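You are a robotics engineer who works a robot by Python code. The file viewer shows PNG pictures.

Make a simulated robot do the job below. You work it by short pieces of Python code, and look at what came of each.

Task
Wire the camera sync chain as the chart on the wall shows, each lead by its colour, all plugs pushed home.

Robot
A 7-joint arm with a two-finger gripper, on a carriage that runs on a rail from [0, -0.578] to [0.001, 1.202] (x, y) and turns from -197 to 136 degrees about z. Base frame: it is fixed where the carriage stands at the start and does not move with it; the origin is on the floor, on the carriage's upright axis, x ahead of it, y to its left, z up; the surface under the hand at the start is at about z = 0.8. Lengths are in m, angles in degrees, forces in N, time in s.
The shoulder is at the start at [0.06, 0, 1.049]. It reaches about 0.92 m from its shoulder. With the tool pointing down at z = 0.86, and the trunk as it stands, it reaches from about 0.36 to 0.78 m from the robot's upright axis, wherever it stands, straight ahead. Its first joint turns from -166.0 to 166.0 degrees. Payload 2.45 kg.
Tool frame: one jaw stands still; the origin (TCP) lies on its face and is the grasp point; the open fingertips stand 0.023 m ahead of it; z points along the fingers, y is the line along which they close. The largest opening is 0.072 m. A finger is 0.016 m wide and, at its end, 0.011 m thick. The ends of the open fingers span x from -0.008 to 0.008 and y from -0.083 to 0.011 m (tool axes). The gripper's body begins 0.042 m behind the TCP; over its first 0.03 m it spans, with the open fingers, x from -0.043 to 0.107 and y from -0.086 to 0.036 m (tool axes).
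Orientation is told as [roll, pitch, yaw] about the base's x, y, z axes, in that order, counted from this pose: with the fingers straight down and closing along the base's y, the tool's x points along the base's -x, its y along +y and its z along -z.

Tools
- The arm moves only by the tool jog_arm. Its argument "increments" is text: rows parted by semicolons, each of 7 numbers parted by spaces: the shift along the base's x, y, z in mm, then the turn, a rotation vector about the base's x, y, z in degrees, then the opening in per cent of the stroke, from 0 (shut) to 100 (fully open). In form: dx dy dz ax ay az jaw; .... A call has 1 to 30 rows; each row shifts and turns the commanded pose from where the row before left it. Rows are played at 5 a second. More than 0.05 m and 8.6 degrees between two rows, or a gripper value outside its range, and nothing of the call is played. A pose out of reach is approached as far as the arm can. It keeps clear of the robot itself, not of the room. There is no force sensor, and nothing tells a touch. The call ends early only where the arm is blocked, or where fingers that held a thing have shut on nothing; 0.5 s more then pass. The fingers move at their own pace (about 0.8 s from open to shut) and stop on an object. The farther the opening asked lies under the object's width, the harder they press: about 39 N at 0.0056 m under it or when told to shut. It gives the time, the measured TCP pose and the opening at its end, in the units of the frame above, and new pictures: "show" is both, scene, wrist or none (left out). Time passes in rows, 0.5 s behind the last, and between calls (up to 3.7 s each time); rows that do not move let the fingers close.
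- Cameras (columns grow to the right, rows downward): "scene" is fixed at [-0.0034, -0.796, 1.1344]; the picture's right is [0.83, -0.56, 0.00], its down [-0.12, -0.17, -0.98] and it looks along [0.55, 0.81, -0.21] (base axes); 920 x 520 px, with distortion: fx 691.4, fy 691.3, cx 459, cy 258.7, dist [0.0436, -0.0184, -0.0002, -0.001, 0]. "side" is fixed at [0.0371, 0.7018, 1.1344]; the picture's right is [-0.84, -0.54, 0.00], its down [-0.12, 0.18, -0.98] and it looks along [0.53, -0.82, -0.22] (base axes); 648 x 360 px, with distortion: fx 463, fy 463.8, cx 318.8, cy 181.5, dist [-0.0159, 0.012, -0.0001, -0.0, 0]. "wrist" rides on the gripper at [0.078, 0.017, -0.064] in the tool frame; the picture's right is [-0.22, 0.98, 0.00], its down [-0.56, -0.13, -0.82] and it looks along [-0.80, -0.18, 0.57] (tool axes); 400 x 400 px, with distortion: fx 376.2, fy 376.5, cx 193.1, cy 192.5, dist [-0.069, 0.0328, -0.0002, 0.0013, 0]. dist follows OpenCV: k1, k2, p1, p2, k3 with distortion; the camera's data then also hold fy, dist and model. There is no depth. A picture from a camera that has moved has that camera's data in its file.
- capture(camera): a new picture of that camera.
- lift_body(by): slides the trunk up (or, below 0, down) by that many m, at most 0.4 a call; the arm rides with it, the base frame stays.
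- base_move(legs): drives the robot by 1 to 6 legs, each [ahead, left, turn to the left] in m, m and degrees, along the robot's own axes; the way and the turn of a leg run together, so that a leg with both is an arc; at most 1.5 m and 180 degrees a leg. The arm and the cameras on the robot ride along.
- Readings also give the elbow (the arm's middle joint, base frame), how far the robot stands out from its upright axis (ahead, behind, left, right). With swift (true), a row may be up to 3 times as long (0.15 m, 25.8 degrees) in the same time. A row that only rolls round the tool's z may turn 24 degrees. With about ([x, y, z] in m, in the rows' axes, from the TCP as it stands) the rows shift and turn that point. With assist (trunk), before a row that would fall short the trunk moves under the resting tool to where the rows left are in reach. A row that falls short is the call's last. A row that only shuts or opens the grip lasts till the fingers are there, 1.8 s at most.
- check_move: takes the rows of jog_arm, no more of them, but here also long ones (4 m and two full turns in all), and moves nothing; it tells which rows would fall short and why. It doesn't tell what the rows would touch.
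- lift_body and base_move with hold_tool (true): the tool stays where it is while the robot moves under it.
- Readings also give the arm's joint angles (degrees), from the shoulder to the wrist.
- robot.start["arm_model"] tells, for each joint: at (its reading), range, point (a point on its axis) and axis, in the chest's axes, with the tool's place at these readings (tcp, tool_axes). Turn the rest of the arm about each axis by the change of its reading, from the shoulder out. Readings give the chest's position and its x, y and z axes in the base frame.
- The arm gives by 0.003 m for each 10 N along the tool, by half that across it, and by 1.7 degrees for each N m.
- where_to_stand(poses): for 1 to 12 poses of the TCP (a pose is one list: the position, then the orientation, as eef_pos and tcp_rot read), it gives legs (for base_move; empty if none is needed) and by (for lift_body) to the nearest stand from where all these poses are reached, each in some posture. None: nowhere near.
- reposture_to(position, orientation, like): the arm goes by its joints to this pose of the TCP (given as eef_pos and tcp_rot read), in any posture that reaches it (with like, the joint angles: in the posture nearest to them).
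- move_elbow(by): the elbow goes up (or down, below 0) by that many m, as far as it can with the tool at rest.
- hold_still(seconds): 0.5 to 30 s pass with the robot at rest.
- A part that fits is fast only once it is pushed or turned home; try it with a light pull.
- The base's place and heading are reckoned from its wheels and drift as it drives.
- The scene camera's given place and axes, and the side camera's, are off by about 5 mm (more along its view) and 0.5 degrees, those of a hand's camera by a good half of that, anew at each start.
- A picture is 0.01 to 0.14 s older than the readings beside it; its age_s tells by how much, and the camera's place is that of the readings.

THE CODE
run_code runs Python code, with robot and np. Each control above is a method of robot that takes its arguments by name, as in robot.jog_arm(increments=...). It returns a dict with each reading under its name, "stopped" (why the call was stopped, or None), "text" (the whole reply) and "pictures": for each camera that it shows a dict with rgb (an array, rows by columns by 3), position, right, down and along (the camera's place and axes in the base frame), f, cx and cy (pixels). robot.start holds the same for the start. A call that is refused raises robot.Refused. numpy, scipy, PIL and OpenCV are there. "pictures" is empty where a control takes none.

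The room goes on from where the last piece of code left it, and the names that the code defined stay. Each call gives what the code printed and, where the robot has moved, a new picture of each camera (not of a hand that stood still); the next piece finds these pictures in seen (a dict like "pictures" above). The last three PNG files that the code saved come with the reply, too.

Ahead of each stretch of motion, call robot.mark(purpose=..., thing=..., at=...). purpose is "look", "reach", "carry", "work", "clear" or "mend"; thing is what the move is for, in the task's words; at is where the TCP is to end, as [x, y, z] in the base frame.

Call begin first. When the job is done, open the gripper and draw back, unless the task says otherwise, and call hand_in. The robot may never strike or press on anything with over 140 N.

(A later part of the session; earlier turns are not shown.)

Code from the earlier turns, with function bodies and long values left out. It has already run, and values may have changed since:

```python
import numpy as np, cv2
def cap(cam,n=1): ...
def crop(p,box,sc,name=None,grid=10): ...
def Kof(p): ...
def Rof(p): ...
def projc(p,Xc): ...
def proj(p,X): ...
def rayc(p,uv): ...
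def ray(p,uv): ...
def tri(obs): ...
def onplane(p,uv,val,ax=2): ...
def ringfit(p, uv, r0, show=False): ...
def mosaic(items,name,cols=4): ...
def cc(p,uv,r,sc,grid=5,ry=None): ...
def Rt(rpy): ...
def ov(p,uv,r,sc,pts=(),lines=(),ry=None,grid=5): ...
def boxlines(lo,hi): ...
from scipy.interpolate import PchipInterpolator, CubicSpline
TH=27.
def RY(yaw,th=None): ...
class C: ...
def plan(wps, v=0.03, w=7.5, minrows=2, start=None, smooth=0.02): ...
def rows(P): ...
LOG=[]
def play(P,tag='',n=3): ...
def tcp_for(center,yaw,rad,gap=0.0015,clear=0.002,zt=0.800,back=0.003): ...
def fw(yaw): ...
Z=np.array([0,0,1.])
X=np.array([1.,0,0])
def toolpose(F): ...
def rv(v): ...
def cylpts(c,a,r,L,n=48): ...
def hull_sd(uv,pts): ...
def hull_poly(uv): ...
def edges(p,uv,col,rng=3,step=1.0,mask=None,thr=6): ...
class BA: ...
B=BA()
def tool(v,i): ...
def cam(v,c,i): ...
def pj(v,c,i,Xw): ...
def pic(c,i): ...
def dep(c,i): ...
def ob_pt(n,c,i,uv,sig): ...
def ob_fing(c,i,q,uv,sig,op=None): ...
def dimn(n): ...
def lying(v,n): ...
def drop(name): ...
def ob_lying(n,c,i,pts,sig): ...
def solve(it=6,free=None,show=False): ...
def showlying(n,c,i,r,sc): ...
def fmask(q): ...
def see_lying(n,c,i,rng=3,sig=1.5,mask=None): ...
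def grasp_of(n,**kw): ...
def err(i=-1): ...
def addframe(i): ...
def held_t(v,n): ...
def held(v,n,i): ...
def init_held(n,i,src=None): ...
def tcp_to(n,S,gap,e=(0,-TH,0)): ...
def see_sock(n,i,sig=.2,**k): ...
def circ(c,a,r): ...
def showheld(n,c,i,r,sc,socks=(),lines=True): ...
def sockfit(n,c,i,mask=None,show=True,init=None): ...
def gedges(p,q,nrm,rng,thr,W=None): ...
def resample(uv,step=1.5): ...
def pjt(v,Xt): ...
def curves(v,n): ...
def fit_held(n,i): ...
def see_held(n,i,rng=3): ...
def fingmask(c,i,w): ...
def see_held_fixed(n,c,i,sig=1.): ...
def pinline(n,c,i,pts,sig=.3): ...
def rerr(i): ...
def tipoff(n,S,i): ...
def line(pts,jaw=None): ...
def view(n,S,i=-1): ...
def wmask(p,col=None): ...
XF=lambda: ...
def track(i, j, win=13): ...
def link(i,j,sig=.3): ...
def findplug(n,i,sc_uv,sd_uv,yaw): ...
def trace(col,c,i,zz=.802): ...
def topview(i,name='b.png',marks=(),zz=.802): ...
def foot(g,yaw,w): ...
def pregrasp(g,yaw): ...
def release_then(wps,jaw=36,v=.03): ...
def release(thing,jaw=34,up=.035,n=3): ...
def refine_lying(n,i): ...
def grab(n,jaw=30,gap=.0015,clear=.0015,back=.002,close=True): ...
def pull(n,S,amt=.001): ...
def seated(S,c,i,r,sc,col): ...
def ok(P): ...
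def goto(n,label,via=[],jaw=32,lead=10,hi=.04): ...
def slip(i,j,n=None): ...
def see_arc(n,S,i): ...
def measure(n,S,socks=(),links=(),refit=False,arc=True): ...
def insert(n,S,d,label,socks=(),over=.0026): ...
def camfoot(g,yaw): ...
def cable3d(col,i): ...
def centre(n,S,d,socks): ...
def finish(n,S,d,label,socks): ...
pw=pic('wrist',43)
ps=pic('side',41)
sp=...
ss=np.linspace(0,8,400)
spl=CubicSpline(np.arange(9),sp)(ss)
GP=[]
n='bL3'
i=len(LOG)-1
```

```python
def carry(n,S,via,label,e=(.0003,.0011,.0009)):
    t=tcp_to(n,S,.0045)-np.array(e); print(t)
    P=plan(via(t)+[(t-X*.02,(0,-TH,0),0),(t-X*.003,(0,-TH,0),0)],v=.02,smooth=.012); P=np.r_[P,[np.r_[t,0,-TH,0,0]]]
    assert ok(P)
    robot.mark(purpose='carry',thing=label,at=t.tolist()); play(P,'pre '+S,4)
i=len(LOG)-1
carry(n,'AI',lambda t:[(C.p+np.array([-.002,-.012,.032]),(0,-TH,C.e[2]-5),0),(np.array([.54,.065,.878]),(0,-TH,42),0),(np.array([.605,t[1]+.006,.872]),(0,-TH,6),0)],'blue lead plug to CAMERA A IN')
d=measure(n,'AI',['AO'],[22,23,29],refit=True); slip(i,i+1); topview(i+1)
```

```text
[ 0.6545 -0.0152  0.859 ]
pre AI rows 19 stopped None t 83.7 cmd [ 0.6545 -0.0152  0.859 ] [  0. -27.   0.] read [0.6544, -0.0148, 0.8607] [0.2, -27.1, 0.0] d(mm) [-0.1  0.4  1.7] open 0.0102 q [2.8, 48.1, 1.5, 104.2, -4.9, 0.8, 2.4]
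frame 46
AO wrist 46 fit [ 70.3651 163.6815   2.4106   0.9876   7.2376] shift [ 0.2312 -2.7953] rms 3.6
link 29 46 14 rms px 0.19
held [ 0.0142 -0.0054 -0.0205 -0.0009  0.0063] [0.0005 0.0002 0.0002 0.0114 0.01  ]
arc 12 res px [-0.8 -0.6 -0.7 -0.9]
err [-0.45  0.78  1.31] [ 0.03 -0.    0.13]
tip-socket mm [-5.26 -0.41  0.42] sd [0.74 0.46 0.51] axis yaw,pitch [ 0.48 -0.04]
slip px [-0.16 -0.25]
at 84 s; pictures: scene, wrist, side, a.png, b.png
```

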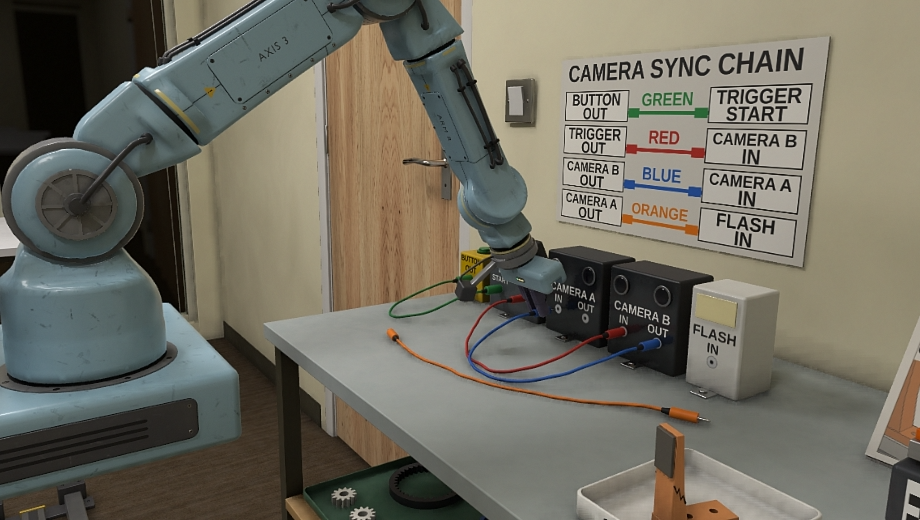

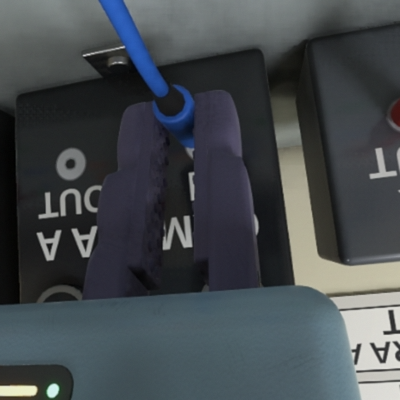

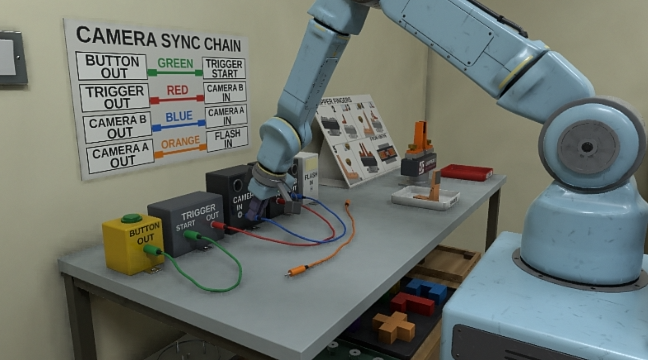

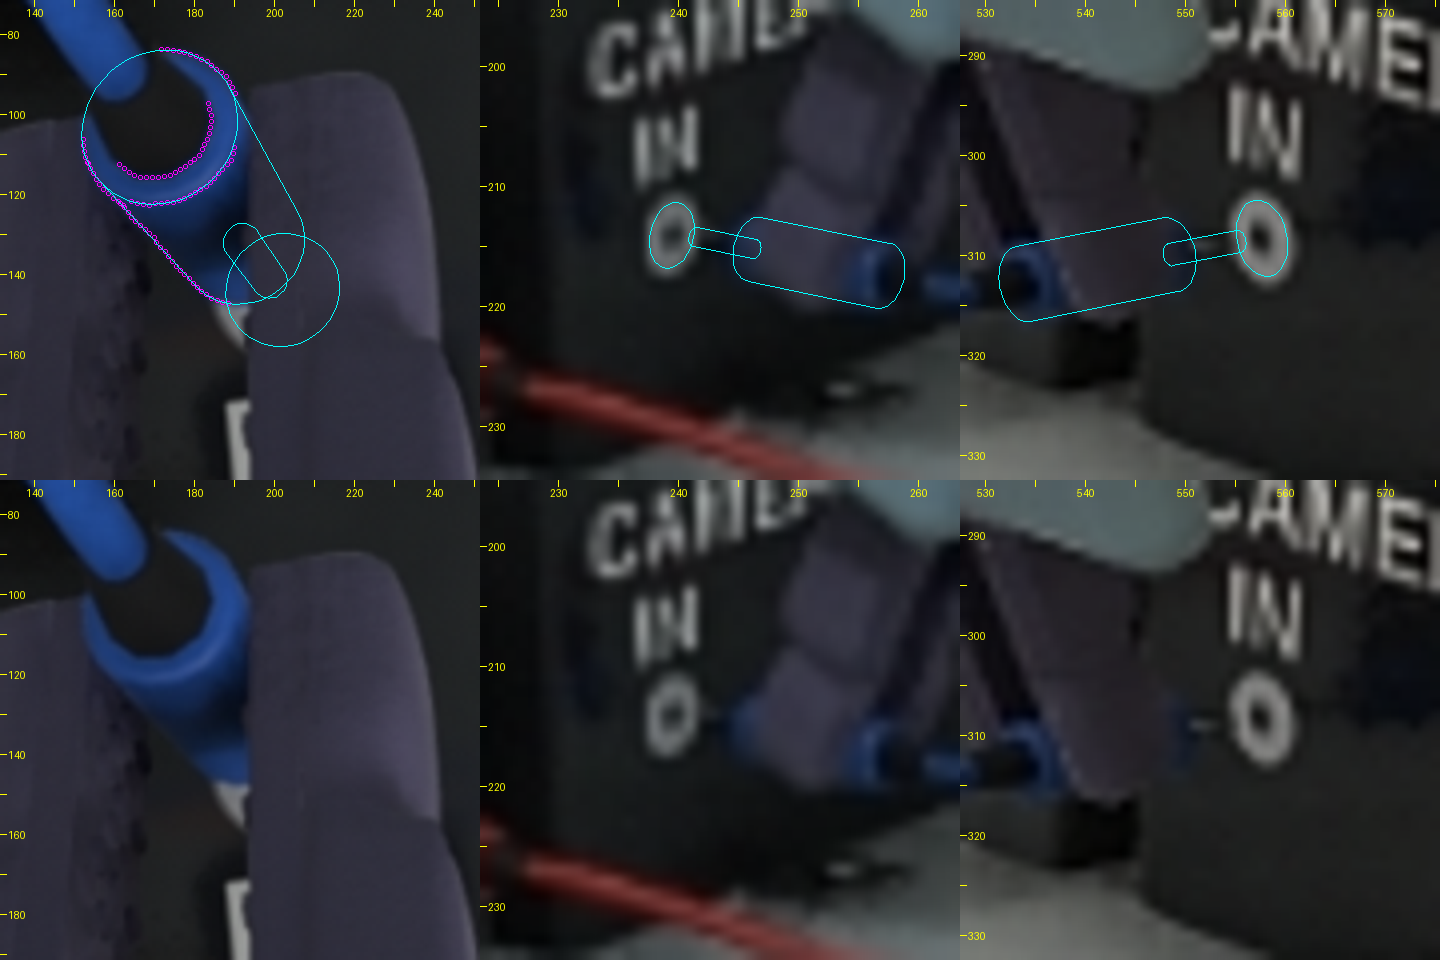

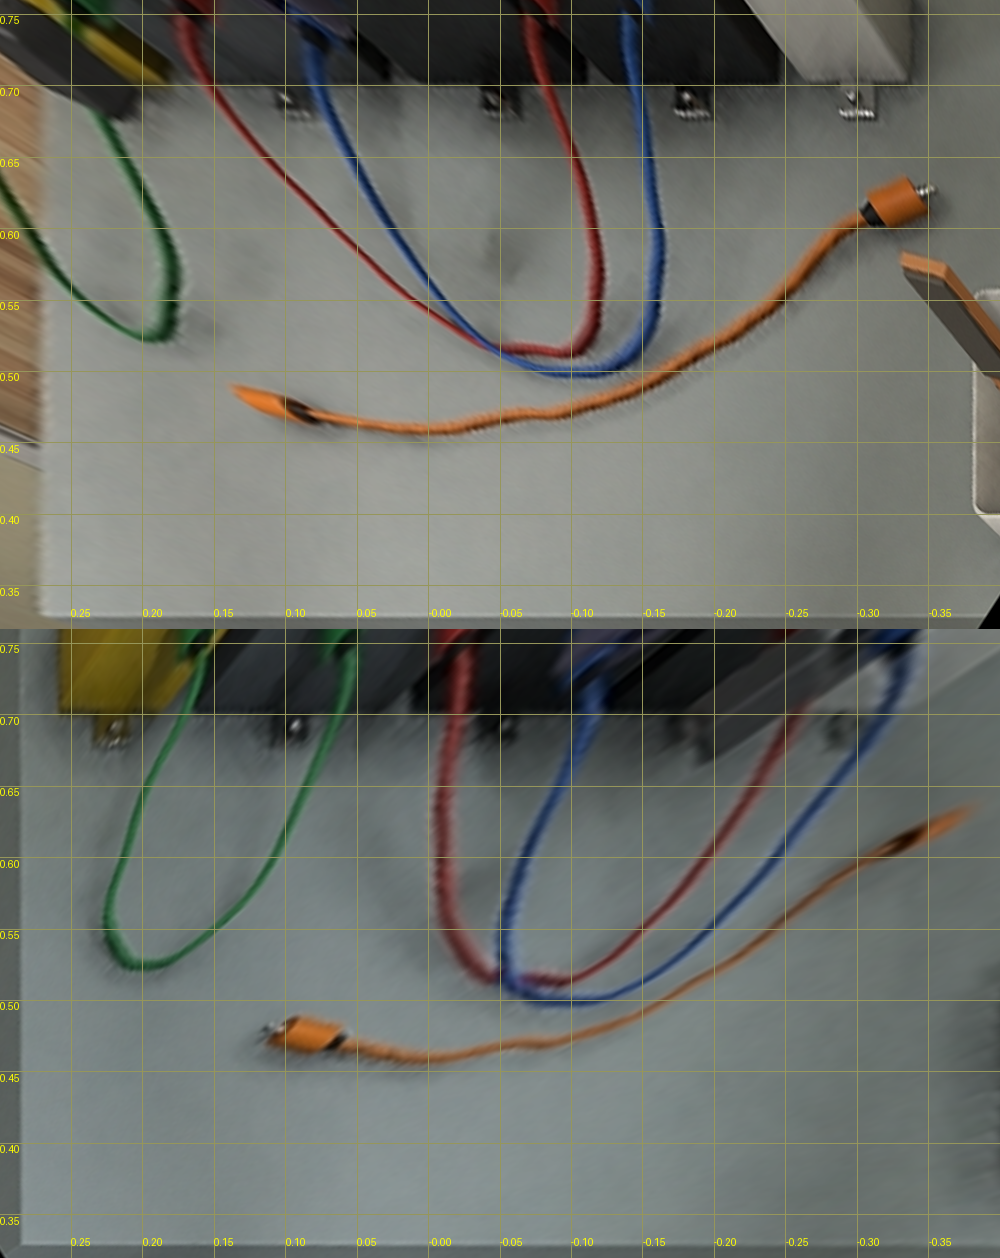

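```python
BIAS=np.array([0,-.0001,.00015])
good=insert(n,'AI',d,'push blue plug home in CAMERA A IN',['AO']); print(good)
if good: pull(n,'AI',.0012)
i=len(LOG)-1
findplug('oL2',i,(393,335),(298,270),80)
findplug('oR2',i,(683,414),(346,202),-65)
mosaic([showlying('oL2','scene',i,30,8),showlying('oL2','side',i,24,10),showlying('oR2','scene',i,30,8),showlying('oR2','side',i,24,10)],'b.png',2)
```

```text
in AI rows 4 stopped None t 84.9 cmd [ 0.6638 -0.0149  0.8588] [  0. -27.   0.] read [0.6636, -0.0143, 0.8606] [0.2, -26.9, -0.1] d(mm) [-0.2  0.6  1.8] open 0.0102 q [2.6, 49.0, 1.5, 102.0, -5.2, 2.5, 2.1]
frame 47
AO wrist 47 fit [ 58.7807 160.7494   2.4062   1.0319   7.2043] shift [2.6222 1.0454] rms 3.4
link 46 47 23 rms px 0.08
arc 17 res px [-0.2  0.2  0.  -0.2 -0.1 -0.2]
err [-0.15  0.84  1.01] [0.01 0.09 0.  ]
tip-socket mm [ 4.23 -0.16 -0.23] sd [0.72 0.45 0.49] axis yaw,pitch [ 0.35 -0.12]
slip px [ 0.11 -0.02]
home AI rows 5 stopped None t 85.9 cmd [ 0.6764 -0.0149  0.8588] [  0. -27.   0.] read [0.6744, -0.014, 0.8594] [0.3, -26.5, -0.2] d(mm) [-2.   0.9  0.6] open 0.0102 q [2.7, 49.9, 1.7, 99.4, -5.8, 5.0, 1.3]
frame 48
link 46 48 21 rms px 0.08
link 47 48 26 rms px 0.09
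err [-2.61  0.96  1.35] [0.04 0.48 0.02]
tip-socket mm [14.23 -0.02 -0.2 ] sd [0.7  0.45 0.49] axis yaw,pitch [ 0.37 -0.52]
slip px [ 0.24 -0.07]
True
pull AI rows 3 stopped None t 86.6 cmd [ 0.6726 -0.0149  0.8588] [  0. -27.   0.] read [0.6743, -0.014, 0.8591] [0.2, -27.0, 0.1] d(mm) [1.7 0.9 0.3] open 0.0102 q [2.8, 49.7, 1.8, 99.8, -5.6, 4.1, 1.5]
frame 49
link 48 49 37 rms px 0.04
tip-socket mm [14.34 -0.05 -0.24] sd [0.7  0.45 0.49] axis yaw,pitch [ 0.39 -0.5 ]
tip-socket mm [14.54 -0.05 -0.2 ] sd [0.7  0.45 0.49] axis yaw,pitch [ 0.48 -0.16]
moved back mm -0.19 err [1.3743 0.8277 1.0738]
(array([0.4698, 0.0919, 0.8058]), [array([-0.09,  0.14]), array([-0.07, -0.13])])
oL2 [0.4708 0.0933] 79.57011429816592 [0.0003 0.0006 0.027 ]
(array([ 0.6125, -0.3323,  0.8061]), [array([ 0.32, -0.77]), array([0.14, 0.33])])
oR2 [ 0.6111 -0.3331] -65.1052340756539 [0.0003 0.0003 0.035 ]
at 87 s; pictures: scene, wrist, side, a.png, b.png
```

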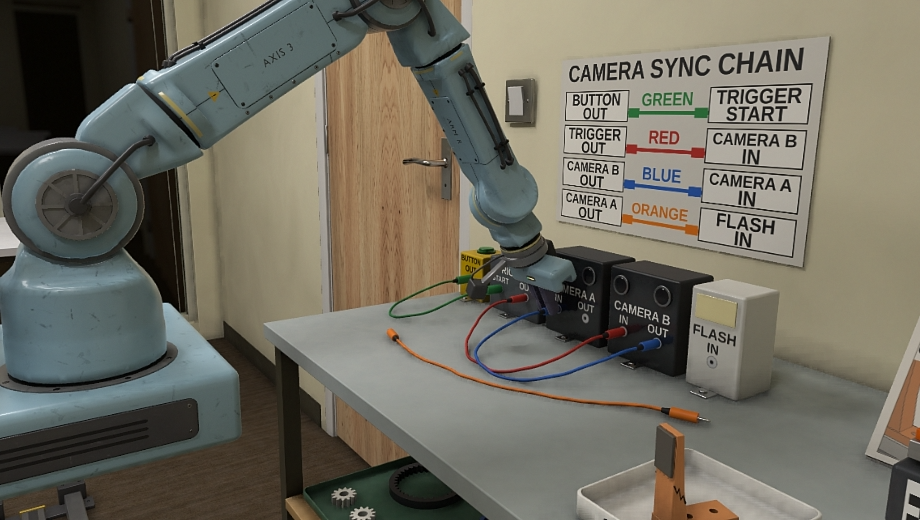

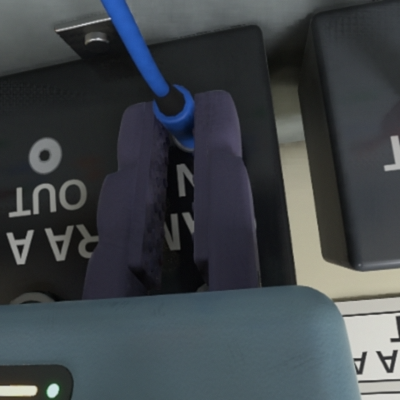

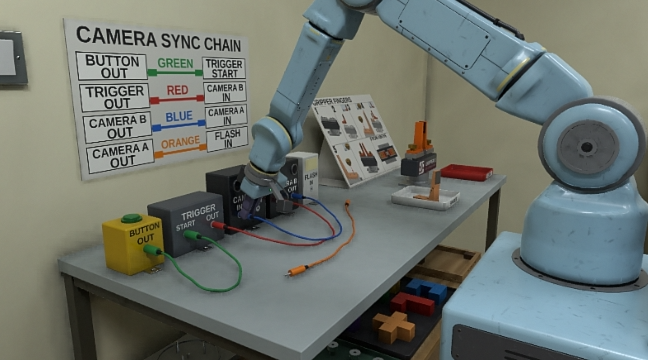

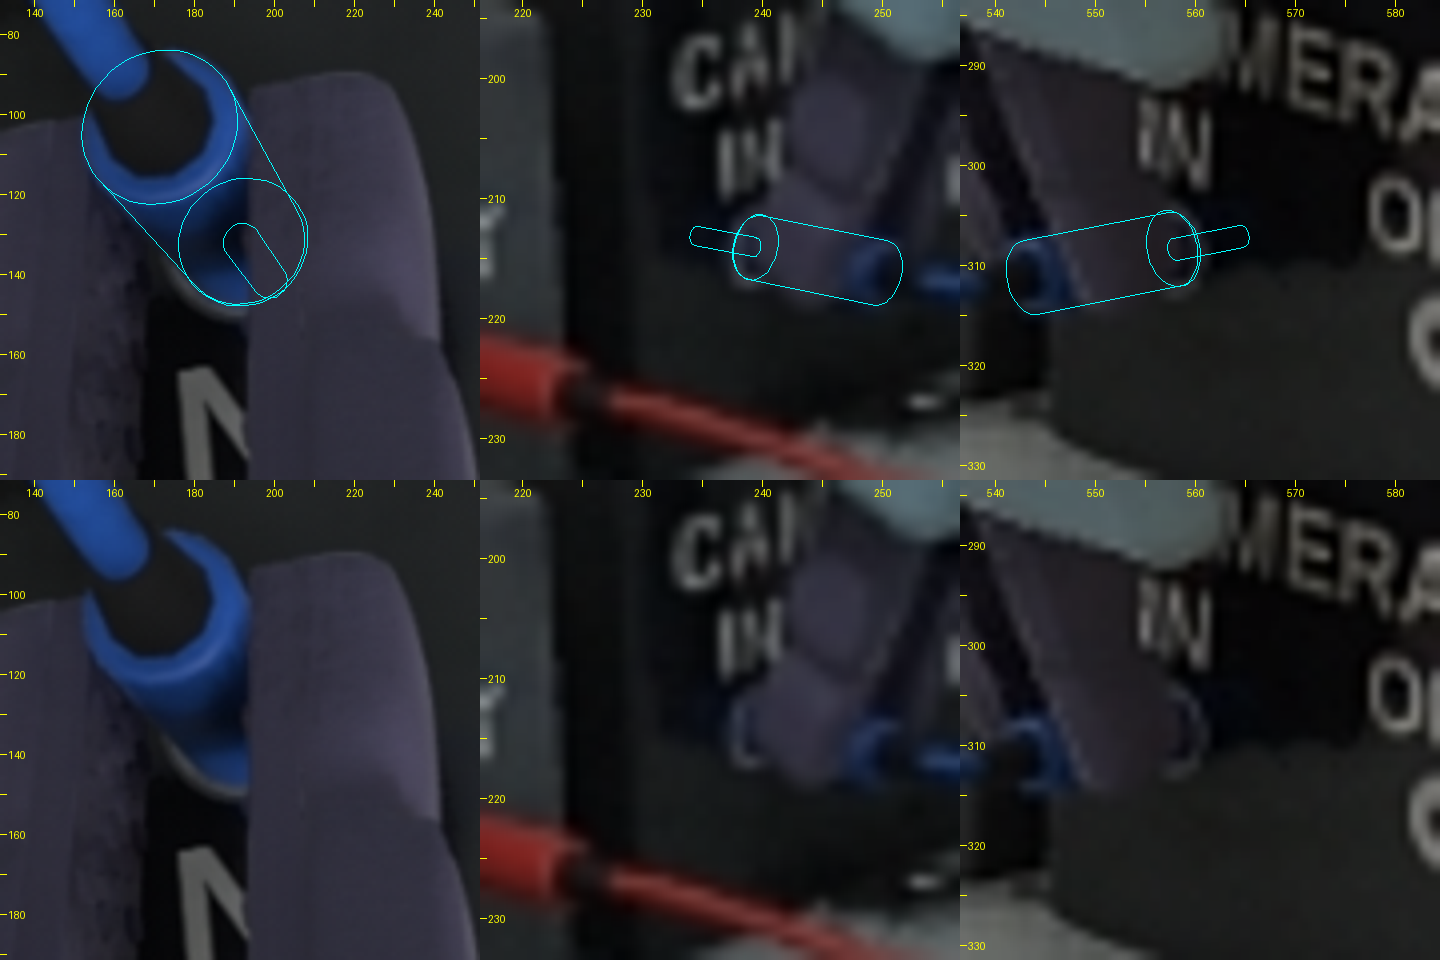

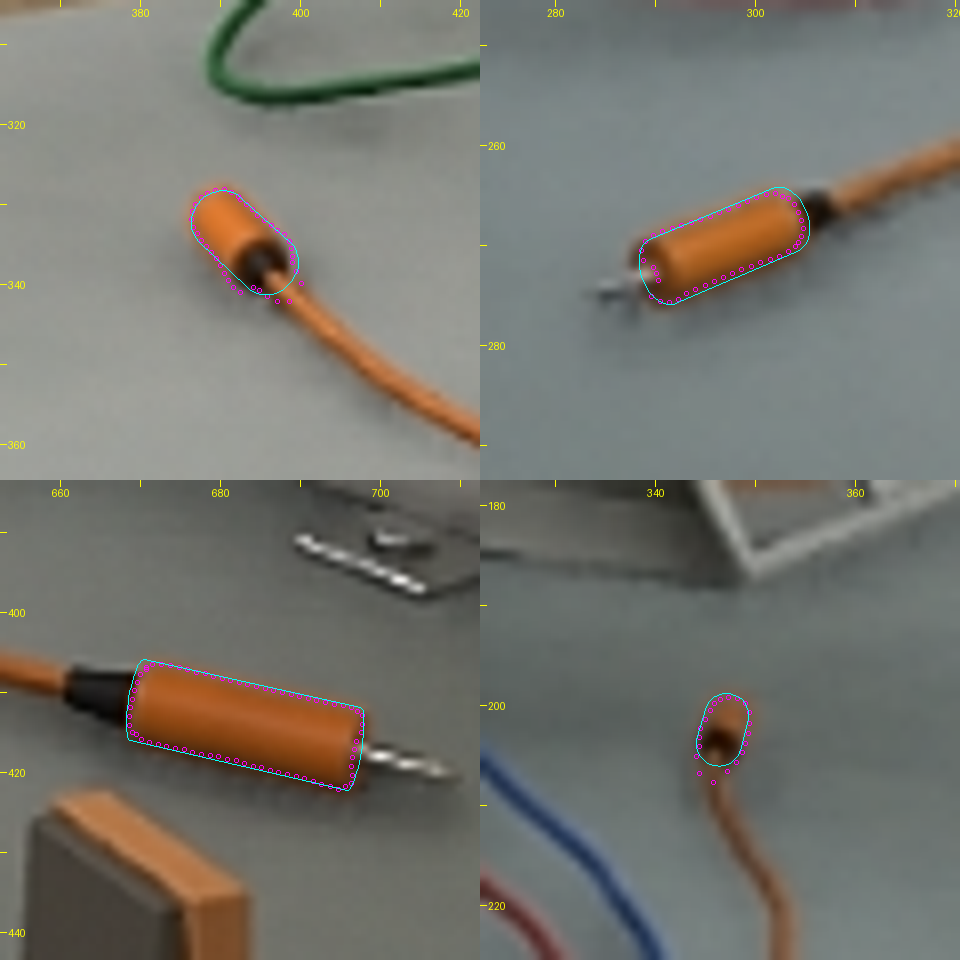

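```python
F=release('blue lead plug in CAMERA A IN',jaw=32); err()
i=goto('oL2','orange lead, left plug',lead=8,hi=.036,jaw=30)
mosaic([showlying('oL2','wrist',i,60,4),seated('AI','side',i-1,20,12,'b'),seated('AI','scene',i,20,12,'b'),cc(LOG[i-1]['wrist'],(180,60),60,4,10)],'a.png',2)
```

```text
release rows 4 stopped None t 88.3 cmd [ 0.6567 -0.0119  0.89  ] [  0. -27.   0.] read [0.6569, -0.0123, 0.8927] [0.2, -26.9, 0.0] d(mm) [ 0.2 -0.4  2.7] open 0.0223 q [2.6, 44.6, 1.8, 103.9, -5.7, 5.3, 1.3]
frame 50
pre oL2 rows 13 stopped None t 91.2 cmd [0.4522 0.0661 0.8476] [  0.     -27.      79.5701] read [0.4515, 0.0656, 0.8479] [0.3, -27.0, 79.4] d(mm) [-0.7 -0.5  0.3] open 0.0223 q [35.3, 51.4, 41.9, 130.8, -47.1, 7.2, -42.8]
frame 51
[ 0.0007  0.0003 -0.0013] [-0.0569  0.2224  0.0307]
oL2 [0.4707 0.0937] 76.9538571022396 [0.0003 0.0005 0.0087] err [ 0.0012 -0.0001 -0.0015]
at 91 s; pictures: scene, wrist, side, a.png
```

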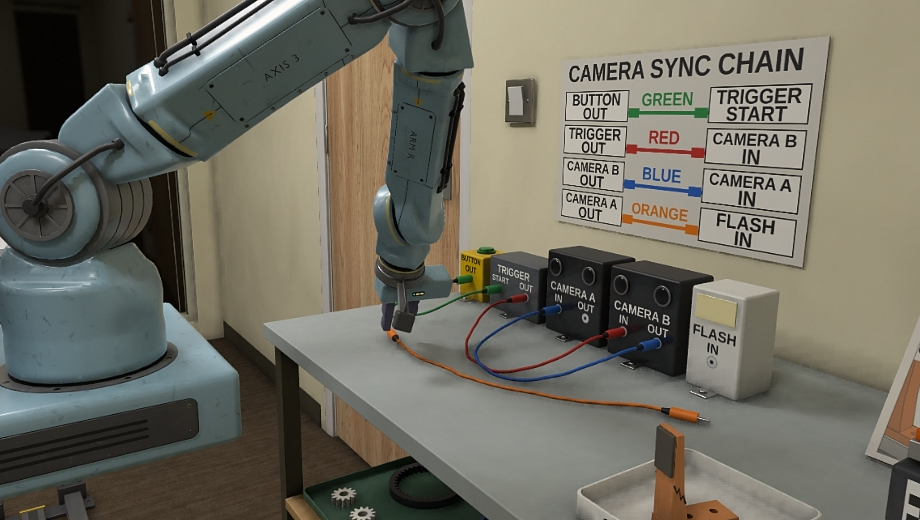

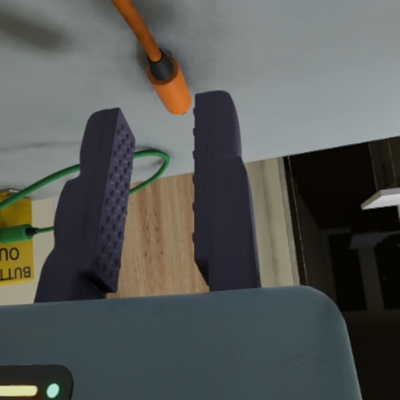

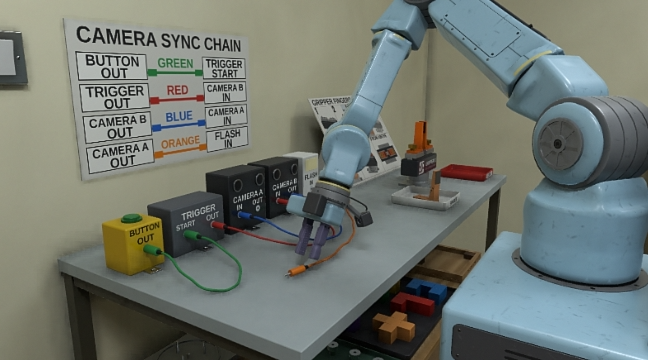

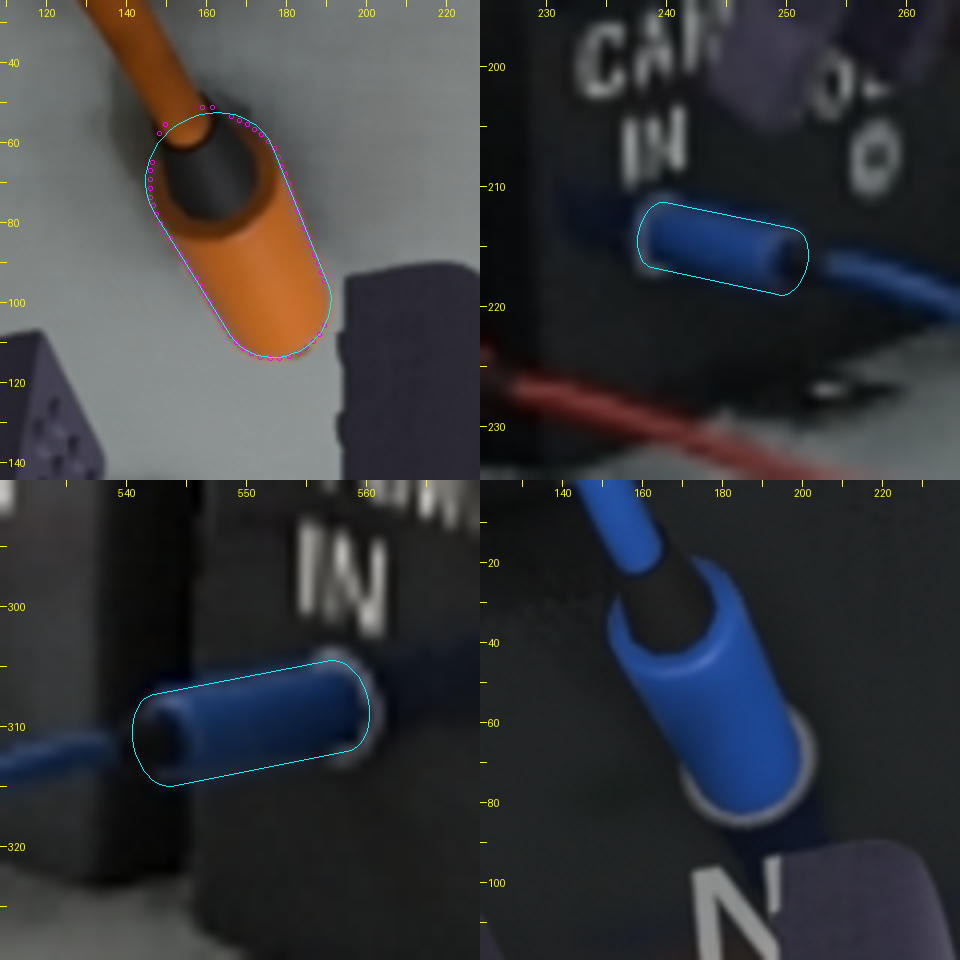

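```python
def grab2(n,c,jaw=30,ez=None):
    g,yaw=grasp_of(n,gap=.0015,clear=.0013,back=.002); e=err().copy()
    if ez is not None: e[2]=ez
    gc=g-e
    P=plan([(gc+Z*.011-fw(yaw)*.005+RY(yaw)[:,1]*.001,(0,-TH,yaw),jaw),(gc,(0,-TH,yaw),jaw)],v=.012,smooth=.008)
    play(P,'down '+n,3); i=len(LOG)-1; err(i); refine_lying(n,i); T,R=tool(B.v,i); dz=T[2]-g[2]; print('dz',dz,'off',(T-g)@RY(yaw)[:,1])
    p=C.p-Z*(dz if dz>.0008 or dz<-.001 else 0)
    P=[np.r_[C.p,C.e,C.j]]+([np.r_[p,C.e,C.j]] if p[2]!=C.p[2] else [])+[np.r_[p,C.e,0]]
    play(np.array(P),'close '+n,4); i+=1; err(i); B.v['F%d'%i]=B.v['F%d'%(i-1)].copy()
    init_held(n,i); fit_held(n,i); see_held_fixed(n,c,i); solve(2); print(B.v['H'+n])
    assert .009<LOG[i]['r']['opening']<.012 and abs(B.v['H'+n][3])<.04 and B.v['H'+n][2]>-.0212
    return i
n='oL2';C.n=n
i=grab2(n,'side',ez=-.0003)
carry(n,'AO',lambda t:[(C.p+np.array([.006,-.006,.035]),(0,-TH,C.e[2]-6),0),(np.array([.545,.0,.895]),(0,-TH,30),0),(np.array([.61,t[1]+.004,.875]),(0,-TH,4),0)],'orange lead plug to CAMERA A OUT',e=(0,.001,.0011))
d=measure(n,'AO',[],[46,47,50,29,22],refit=True); slip(i,i+1); topview(i+1)
```

```text
down oL2 rows 4 stopped None t 92.3 cmd [0.4596 0.0838 0.8257] [  0.     -27.      76.9539] read [0.4587, 0.084, 0.8274] [0.3, -27.1, 76.6] d(mm) [-0.9  0.2  1.7] open 0.0223 q [27.6, 52.0, 35.1, 129.7, -44.0, 0.2, -37.8]
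frame 52
oL2 [0.4707 0.0938] 76.75309356745606 [0.0001 0.0003 0.0068] err [ 0.0007 -0.001   0.0007]
dz 0.0010358197470518027 off 0.00028205436660024366
close oL2 rows 2 stopped None t 93.1 cmd [0.4596 0.0838 0.8247] [  0.     -27.      76.9539] read [0.4596, 0.0837, 0.8253] [0.4, -27.0, 76.6] d(mm) [-0.  -0.1  0.6] open 0.0101 q [27.4, 52.0, 34.9, 129.7, -44.0, 0.0, -37.8]
frame 53
held [ 0.0129 -0.0058 -0.0194  0.      0.    ]
held [ 0.0133 -0.0049 -0.02    0.0024 -0.0012] [0.0008 0.0002 0.0003 0.011  0.01  ]
[ 0.0125 -0.0048 -0.0197  0.0029  0.0004]
[ 0.6568 -0.0753  0.8579]
pre AO rows 18 stopped None t 97.0 cmd [ 0.6568 -0.0753  0.8579] [  0. -27.   0.] read [0.6567, -0.0749, 0.8595] [0.2, -26.6, -0.1] d(mm) [-0.1  0.4  1.6] open 0.0101 q [12.7, 49.1, 6.3, 102.1, -6.8, 3.0, -4.4]
frame 54
link 46 54 15 rms px 0.38
link 47 54 16 rms px 0.13
link 50 54 9 rms px 2.11
link 29 54 15 rms px 0.16
link 22 54 24 rms px 0.31
held [ 0.0125 -0.0048 -0.0197  0.0048 -0.0013] [0.0005 0.0002 0.0002 0.011  0.0098]
arc 10 res px [0.1 0.  0.1 0.1]
err [0.63 0.1  1.02] [0.02 0.39 0.05]
tip-socket mm [-3.97 -0.93 -0.38] sd [0.66 0.43 0.48] axis yaw,pitch [-0.03 -0.14]
slip px [-0.18 -0.18]
at 97 s; pictures: scene, wrist, side, a.png, b.png
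```

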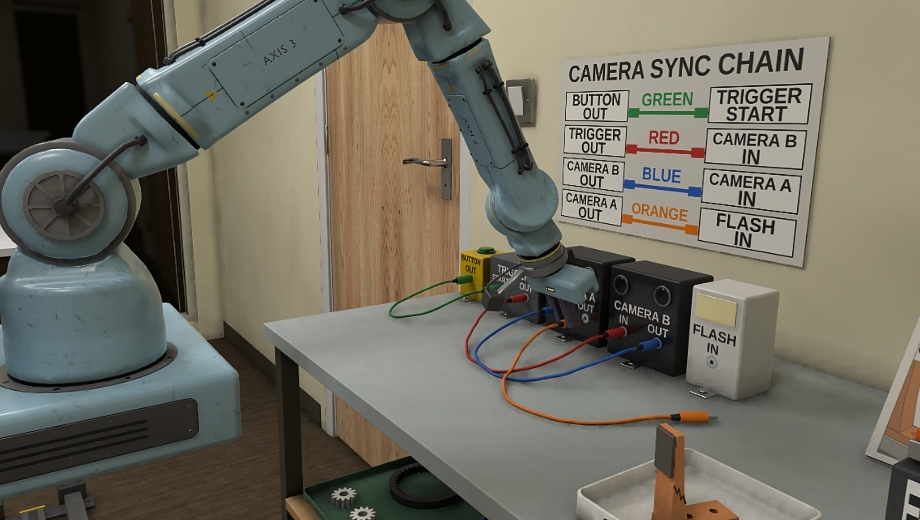

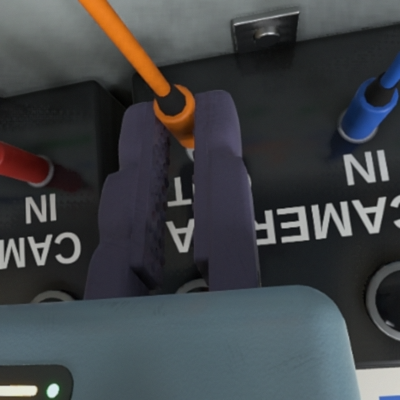

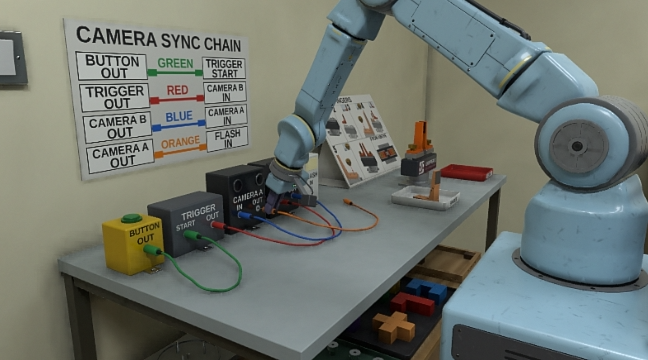

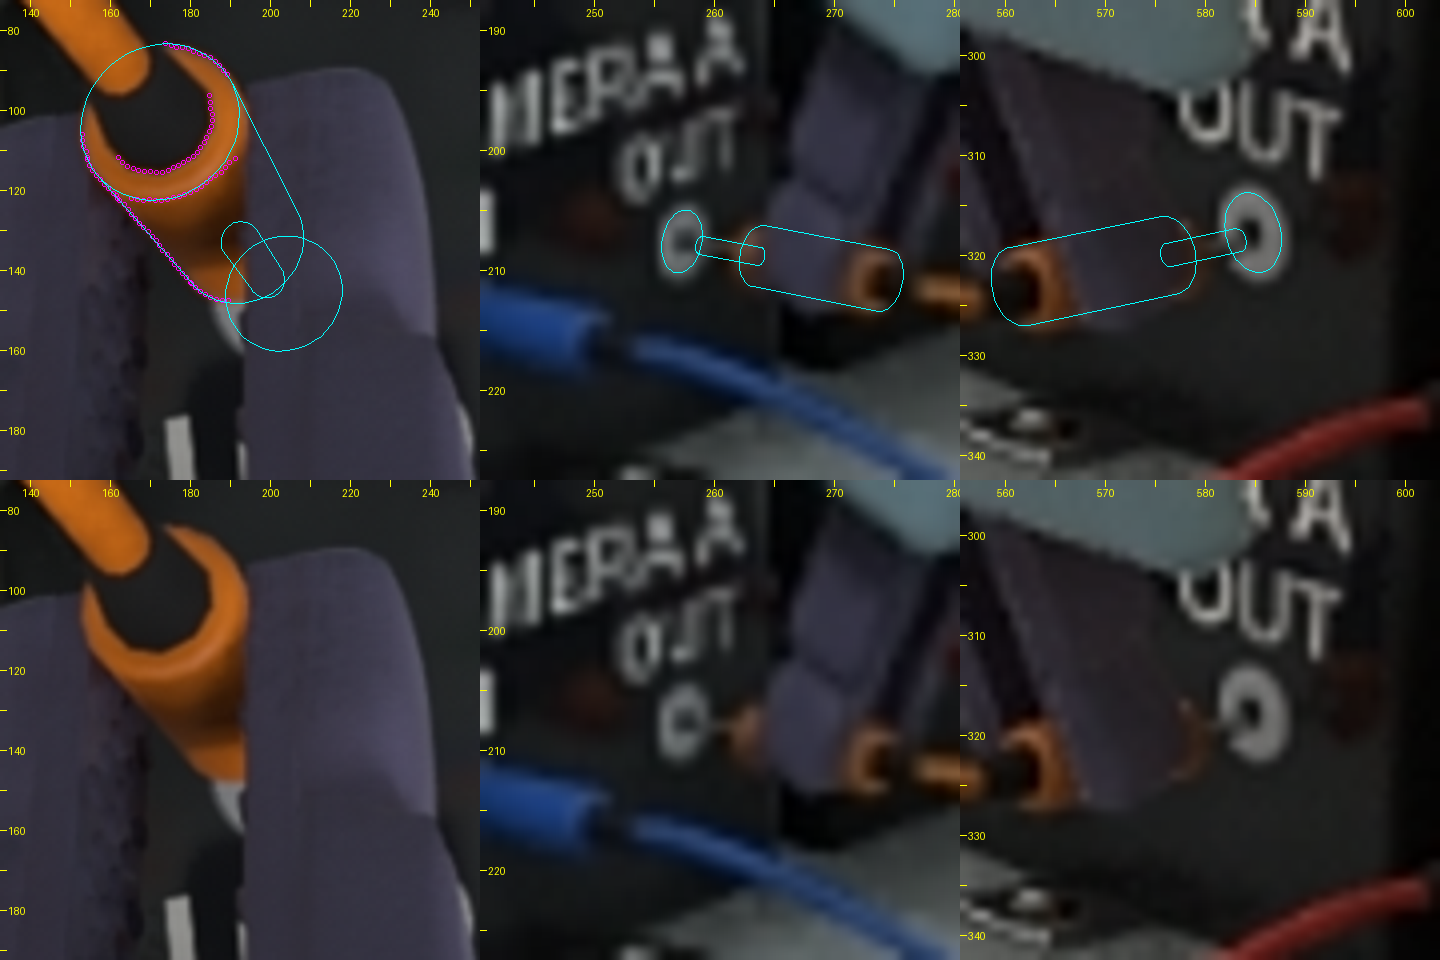

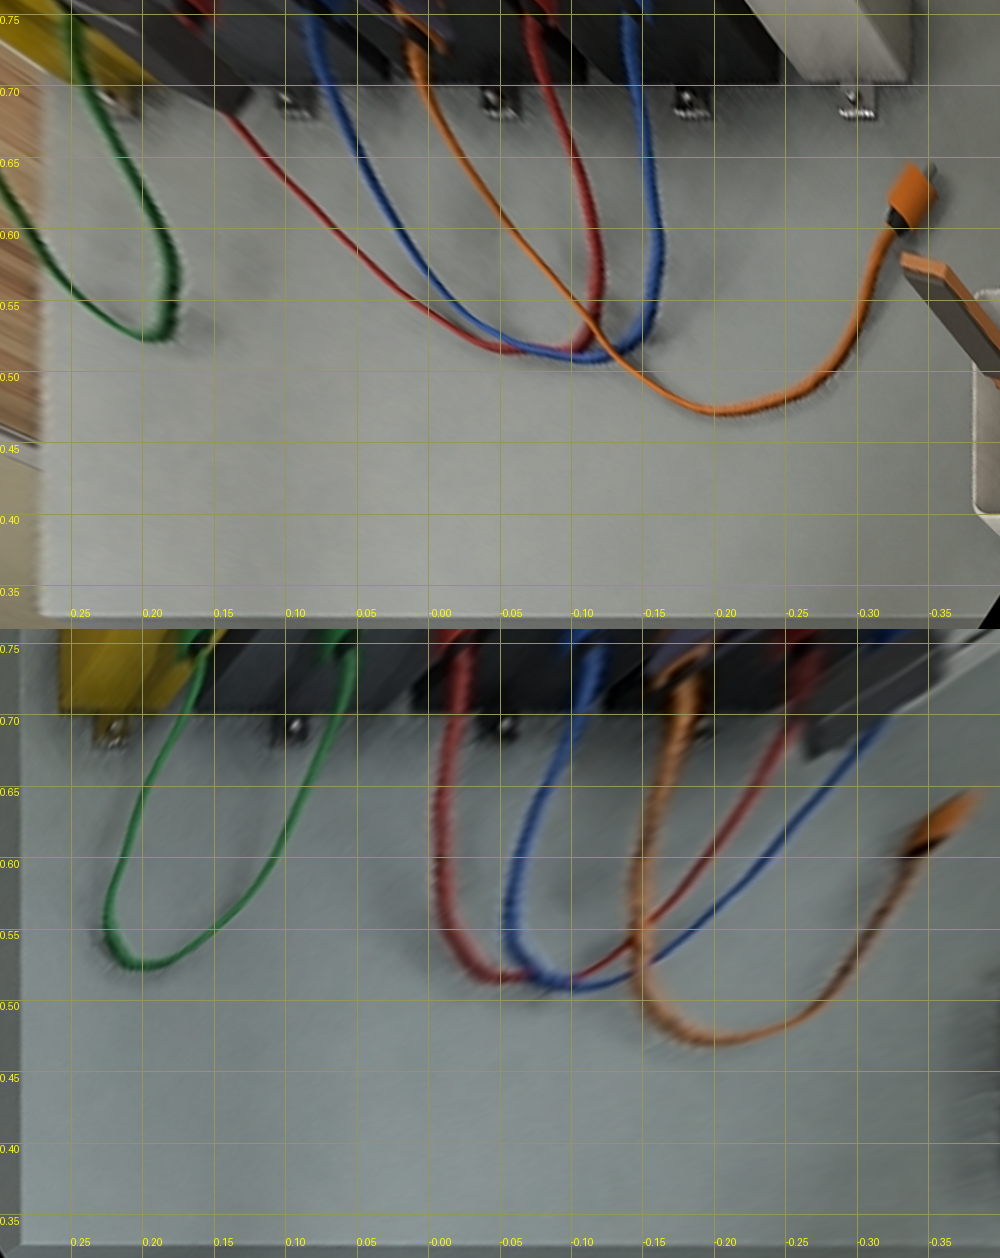

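```python
d=tipoff(n,'AO',len(LOG)-1)*np.array([1,.65,.7])
good=insert(n,'AO',d,'push orange plug home in CAMERA A OUT',[]); print(good)
if good: pull(n,'AO',.0012)
i=len(LOG)-1
findplug('oR3',i,(694,417),(347,201),-25)
mosaic([showlying('oR3','scene',i,30,8),showlying('oR3','side',i,24,10)],'b.png',2)
```

```text
tip-socket mm [-3.97 -0.93 -0.38] sd [0.66 0.43 0.48] axis yaw,pitch [-0.03 -0.14]
in AO rows 4 stopped None t 98.1 cmd [ 0.6648 -0.0748  0.8583] [  0. -27.   0.] read [0.6644, -0.0744, 0.8602] [0.2, -26.6, -0.1] d(mm) [-0.4  0.4  1.9] open 0.0101 q [12.5, 49.6, 6.4, 100.6, -7.1, 4.2, -4.6]
frame 55
link 54 55 57 rms px 0.08
err [-0.8   0.72  1.51] [0.09 0.4  0.08]
tip-socket mm [2.56 0.24 0.52] sd [0.66 0.43 0.48] axis yaw,pitch [ 0.02 -0.14]
slip px [0.02 0.01]
NOT FREE
False
(array([ 0.6162, -0.3442,  0.8059]), [array([ 0.22, -0.53]), array([0.1 , 0.22])])
oR3 [ 0.6153 -0.3438] -30.827335984653075 [0.0004 0.0003 0.0371]
at 98 s; pictures: scene, wrist, side, a.png, b.png
```

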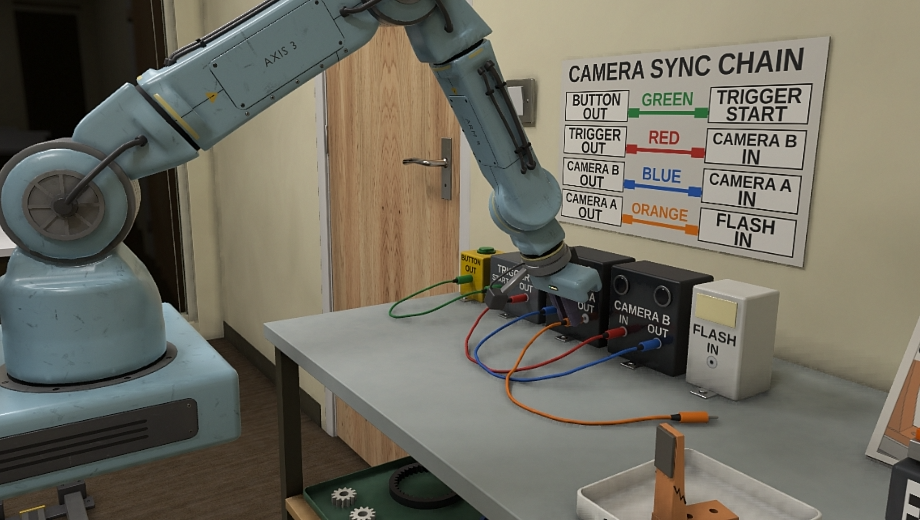

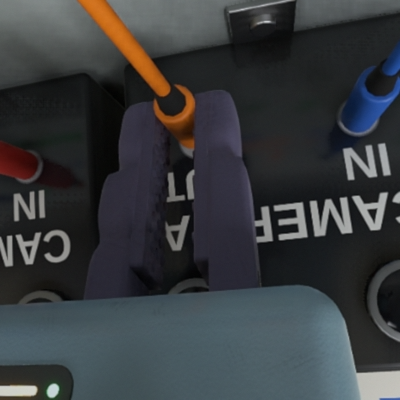

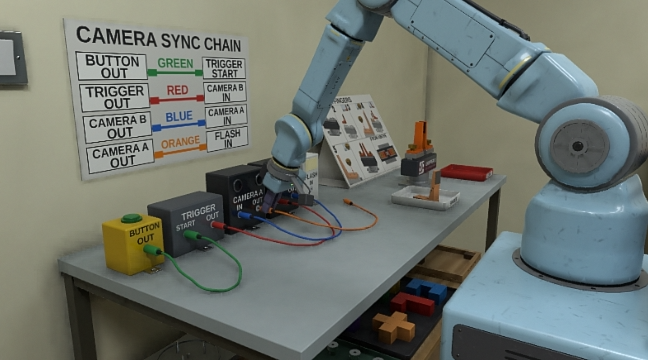

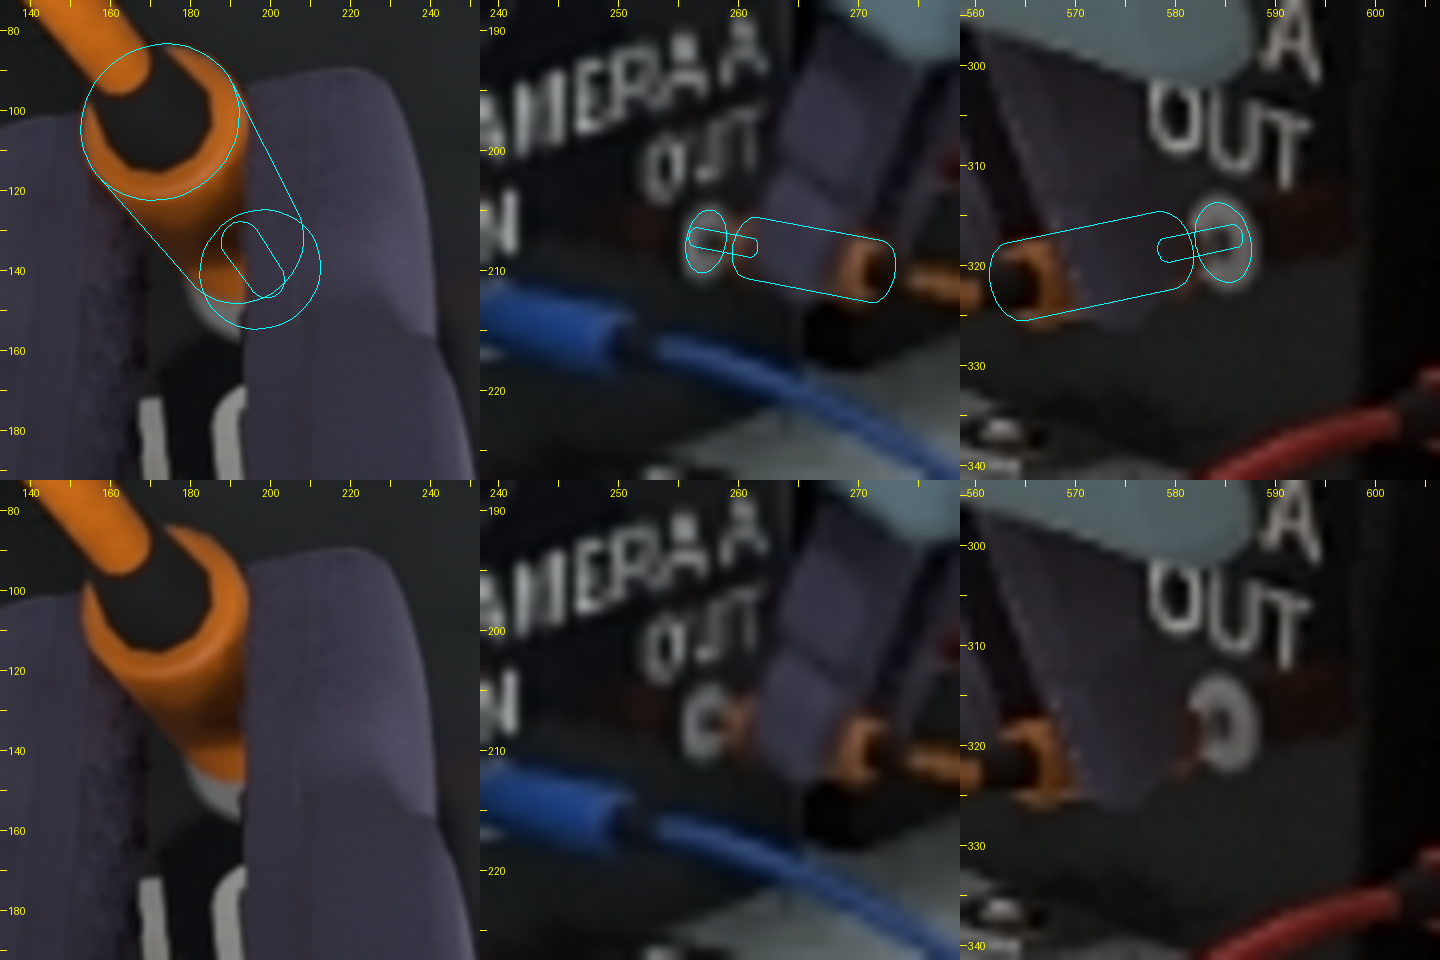

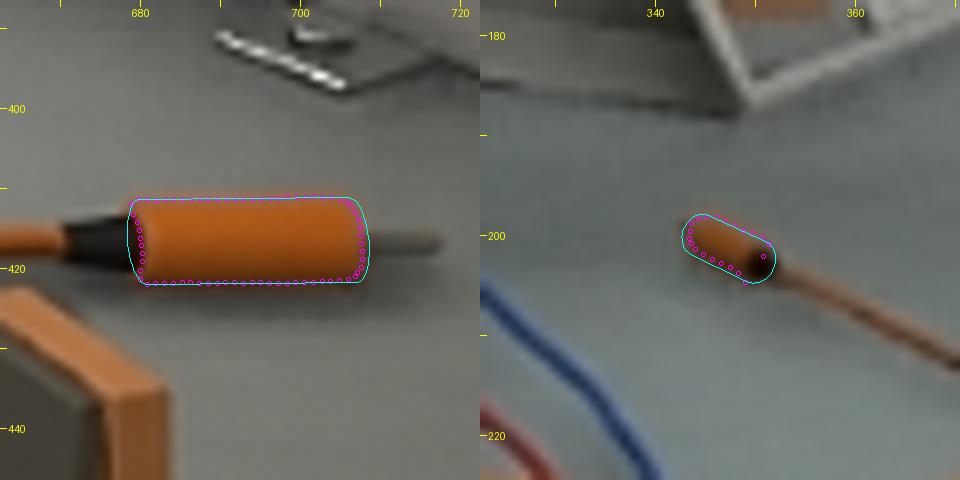

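```python
i0=len(LOG)-1; d=tipoff(n,'AO',i0); b=C.p-(d-BIAS)*np.array([1,.8,.8])
play(line([b+X*q for q in [.005,.008,.0115,.014,.0164,.0164]]),'home AO',4); d2=measure(n,'AO',(),[i0-1,i0]); sl=slip(i0-1,i0+1)
assert abs(d2[0]-.0135)<.0012
pull(n,'AO',.0012)
i=len(LOG)-1
findplug('oR4',i,(694,417),(347,201),-30)
g,yaw=grasp_of('oR4',back=.002); topview(i,marks=foot(g,yaw,.022)+camfoot(g,yaw))
print(tri([(pic('scene',i),(668,425)),(pic('side',i),(436.5,171))]))
```

```text
tip-socket mm [2.56 0.24 0.52] sd [0. 0. 0.] axis yaw,pitch [ 0.02 -0.14]
home AO rows 6 stopped None t 99.3 cmd [ 0.6786 -0.0751  0.858 ] [  0. -27.   0.] read [0.674, -0.0743, 0.86] [0.4, -26.0, -0.3] d(mm) [-4.6  0.8  2. ] open 0.0101 q [12.1, 50.6, 6.3, 97.8, -7.6, 7.0, -5.2]
frame 56
link 54 56 56 rms px 0.13
link 55 56 55 rms px 0.09
err [-4.36  1.12  2.03] [ 0.16  0.96 -0.09]
tip-socket mm [12.54  0.26  0.36] sd [0.65 0.43 0.48] axis yaw,pitch [-0.15 -0.69]
slip px [-0.07 -0.36]
pull AO rows 3 stopped None t 100.0 cmd [ 0.673  -0.0751  0.858 ] [  0. -27.   0.] read [0.6737, -0.0744, 0.8597] [0.2, -26.8, -0.2] d(mm) [0.7 0.7 1.7] open 0.0101 q [12.3, 50.4, 6.4, 98.5, -7.4, 5.7, -5.0]
frame 57
link 56 57 59 rms px 0.04
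tip-socket mm [12.51  0.27  0.37] sd [0.65 0.43 0.48] axis yaw,pitch [-0.18 -0.68]
tip-socket mm [12.5   0.3   0.43] sd [0.66 0.43 0.48] axis yaw,pitch [-0.02 -0.09]
moved back mm 0.02 err [0.9255 1.1194 1.6927]
(array([ 0.6163, -0.3441,  0.8059]), [array([ 0.22, -0.53]), array([0.1 , 0.22])])
oR4 [ 0.6152 -0.3442] -32.02991261783463 [0.0004 0.0003 0.0372]
(array([ 0.418 , -0.4632,  0.8916]), [array([-1.26,  2.83]), array([-0.41, -0.86])])
at 100 s; pictures: scene, wrist, side, a.png, b.png
```

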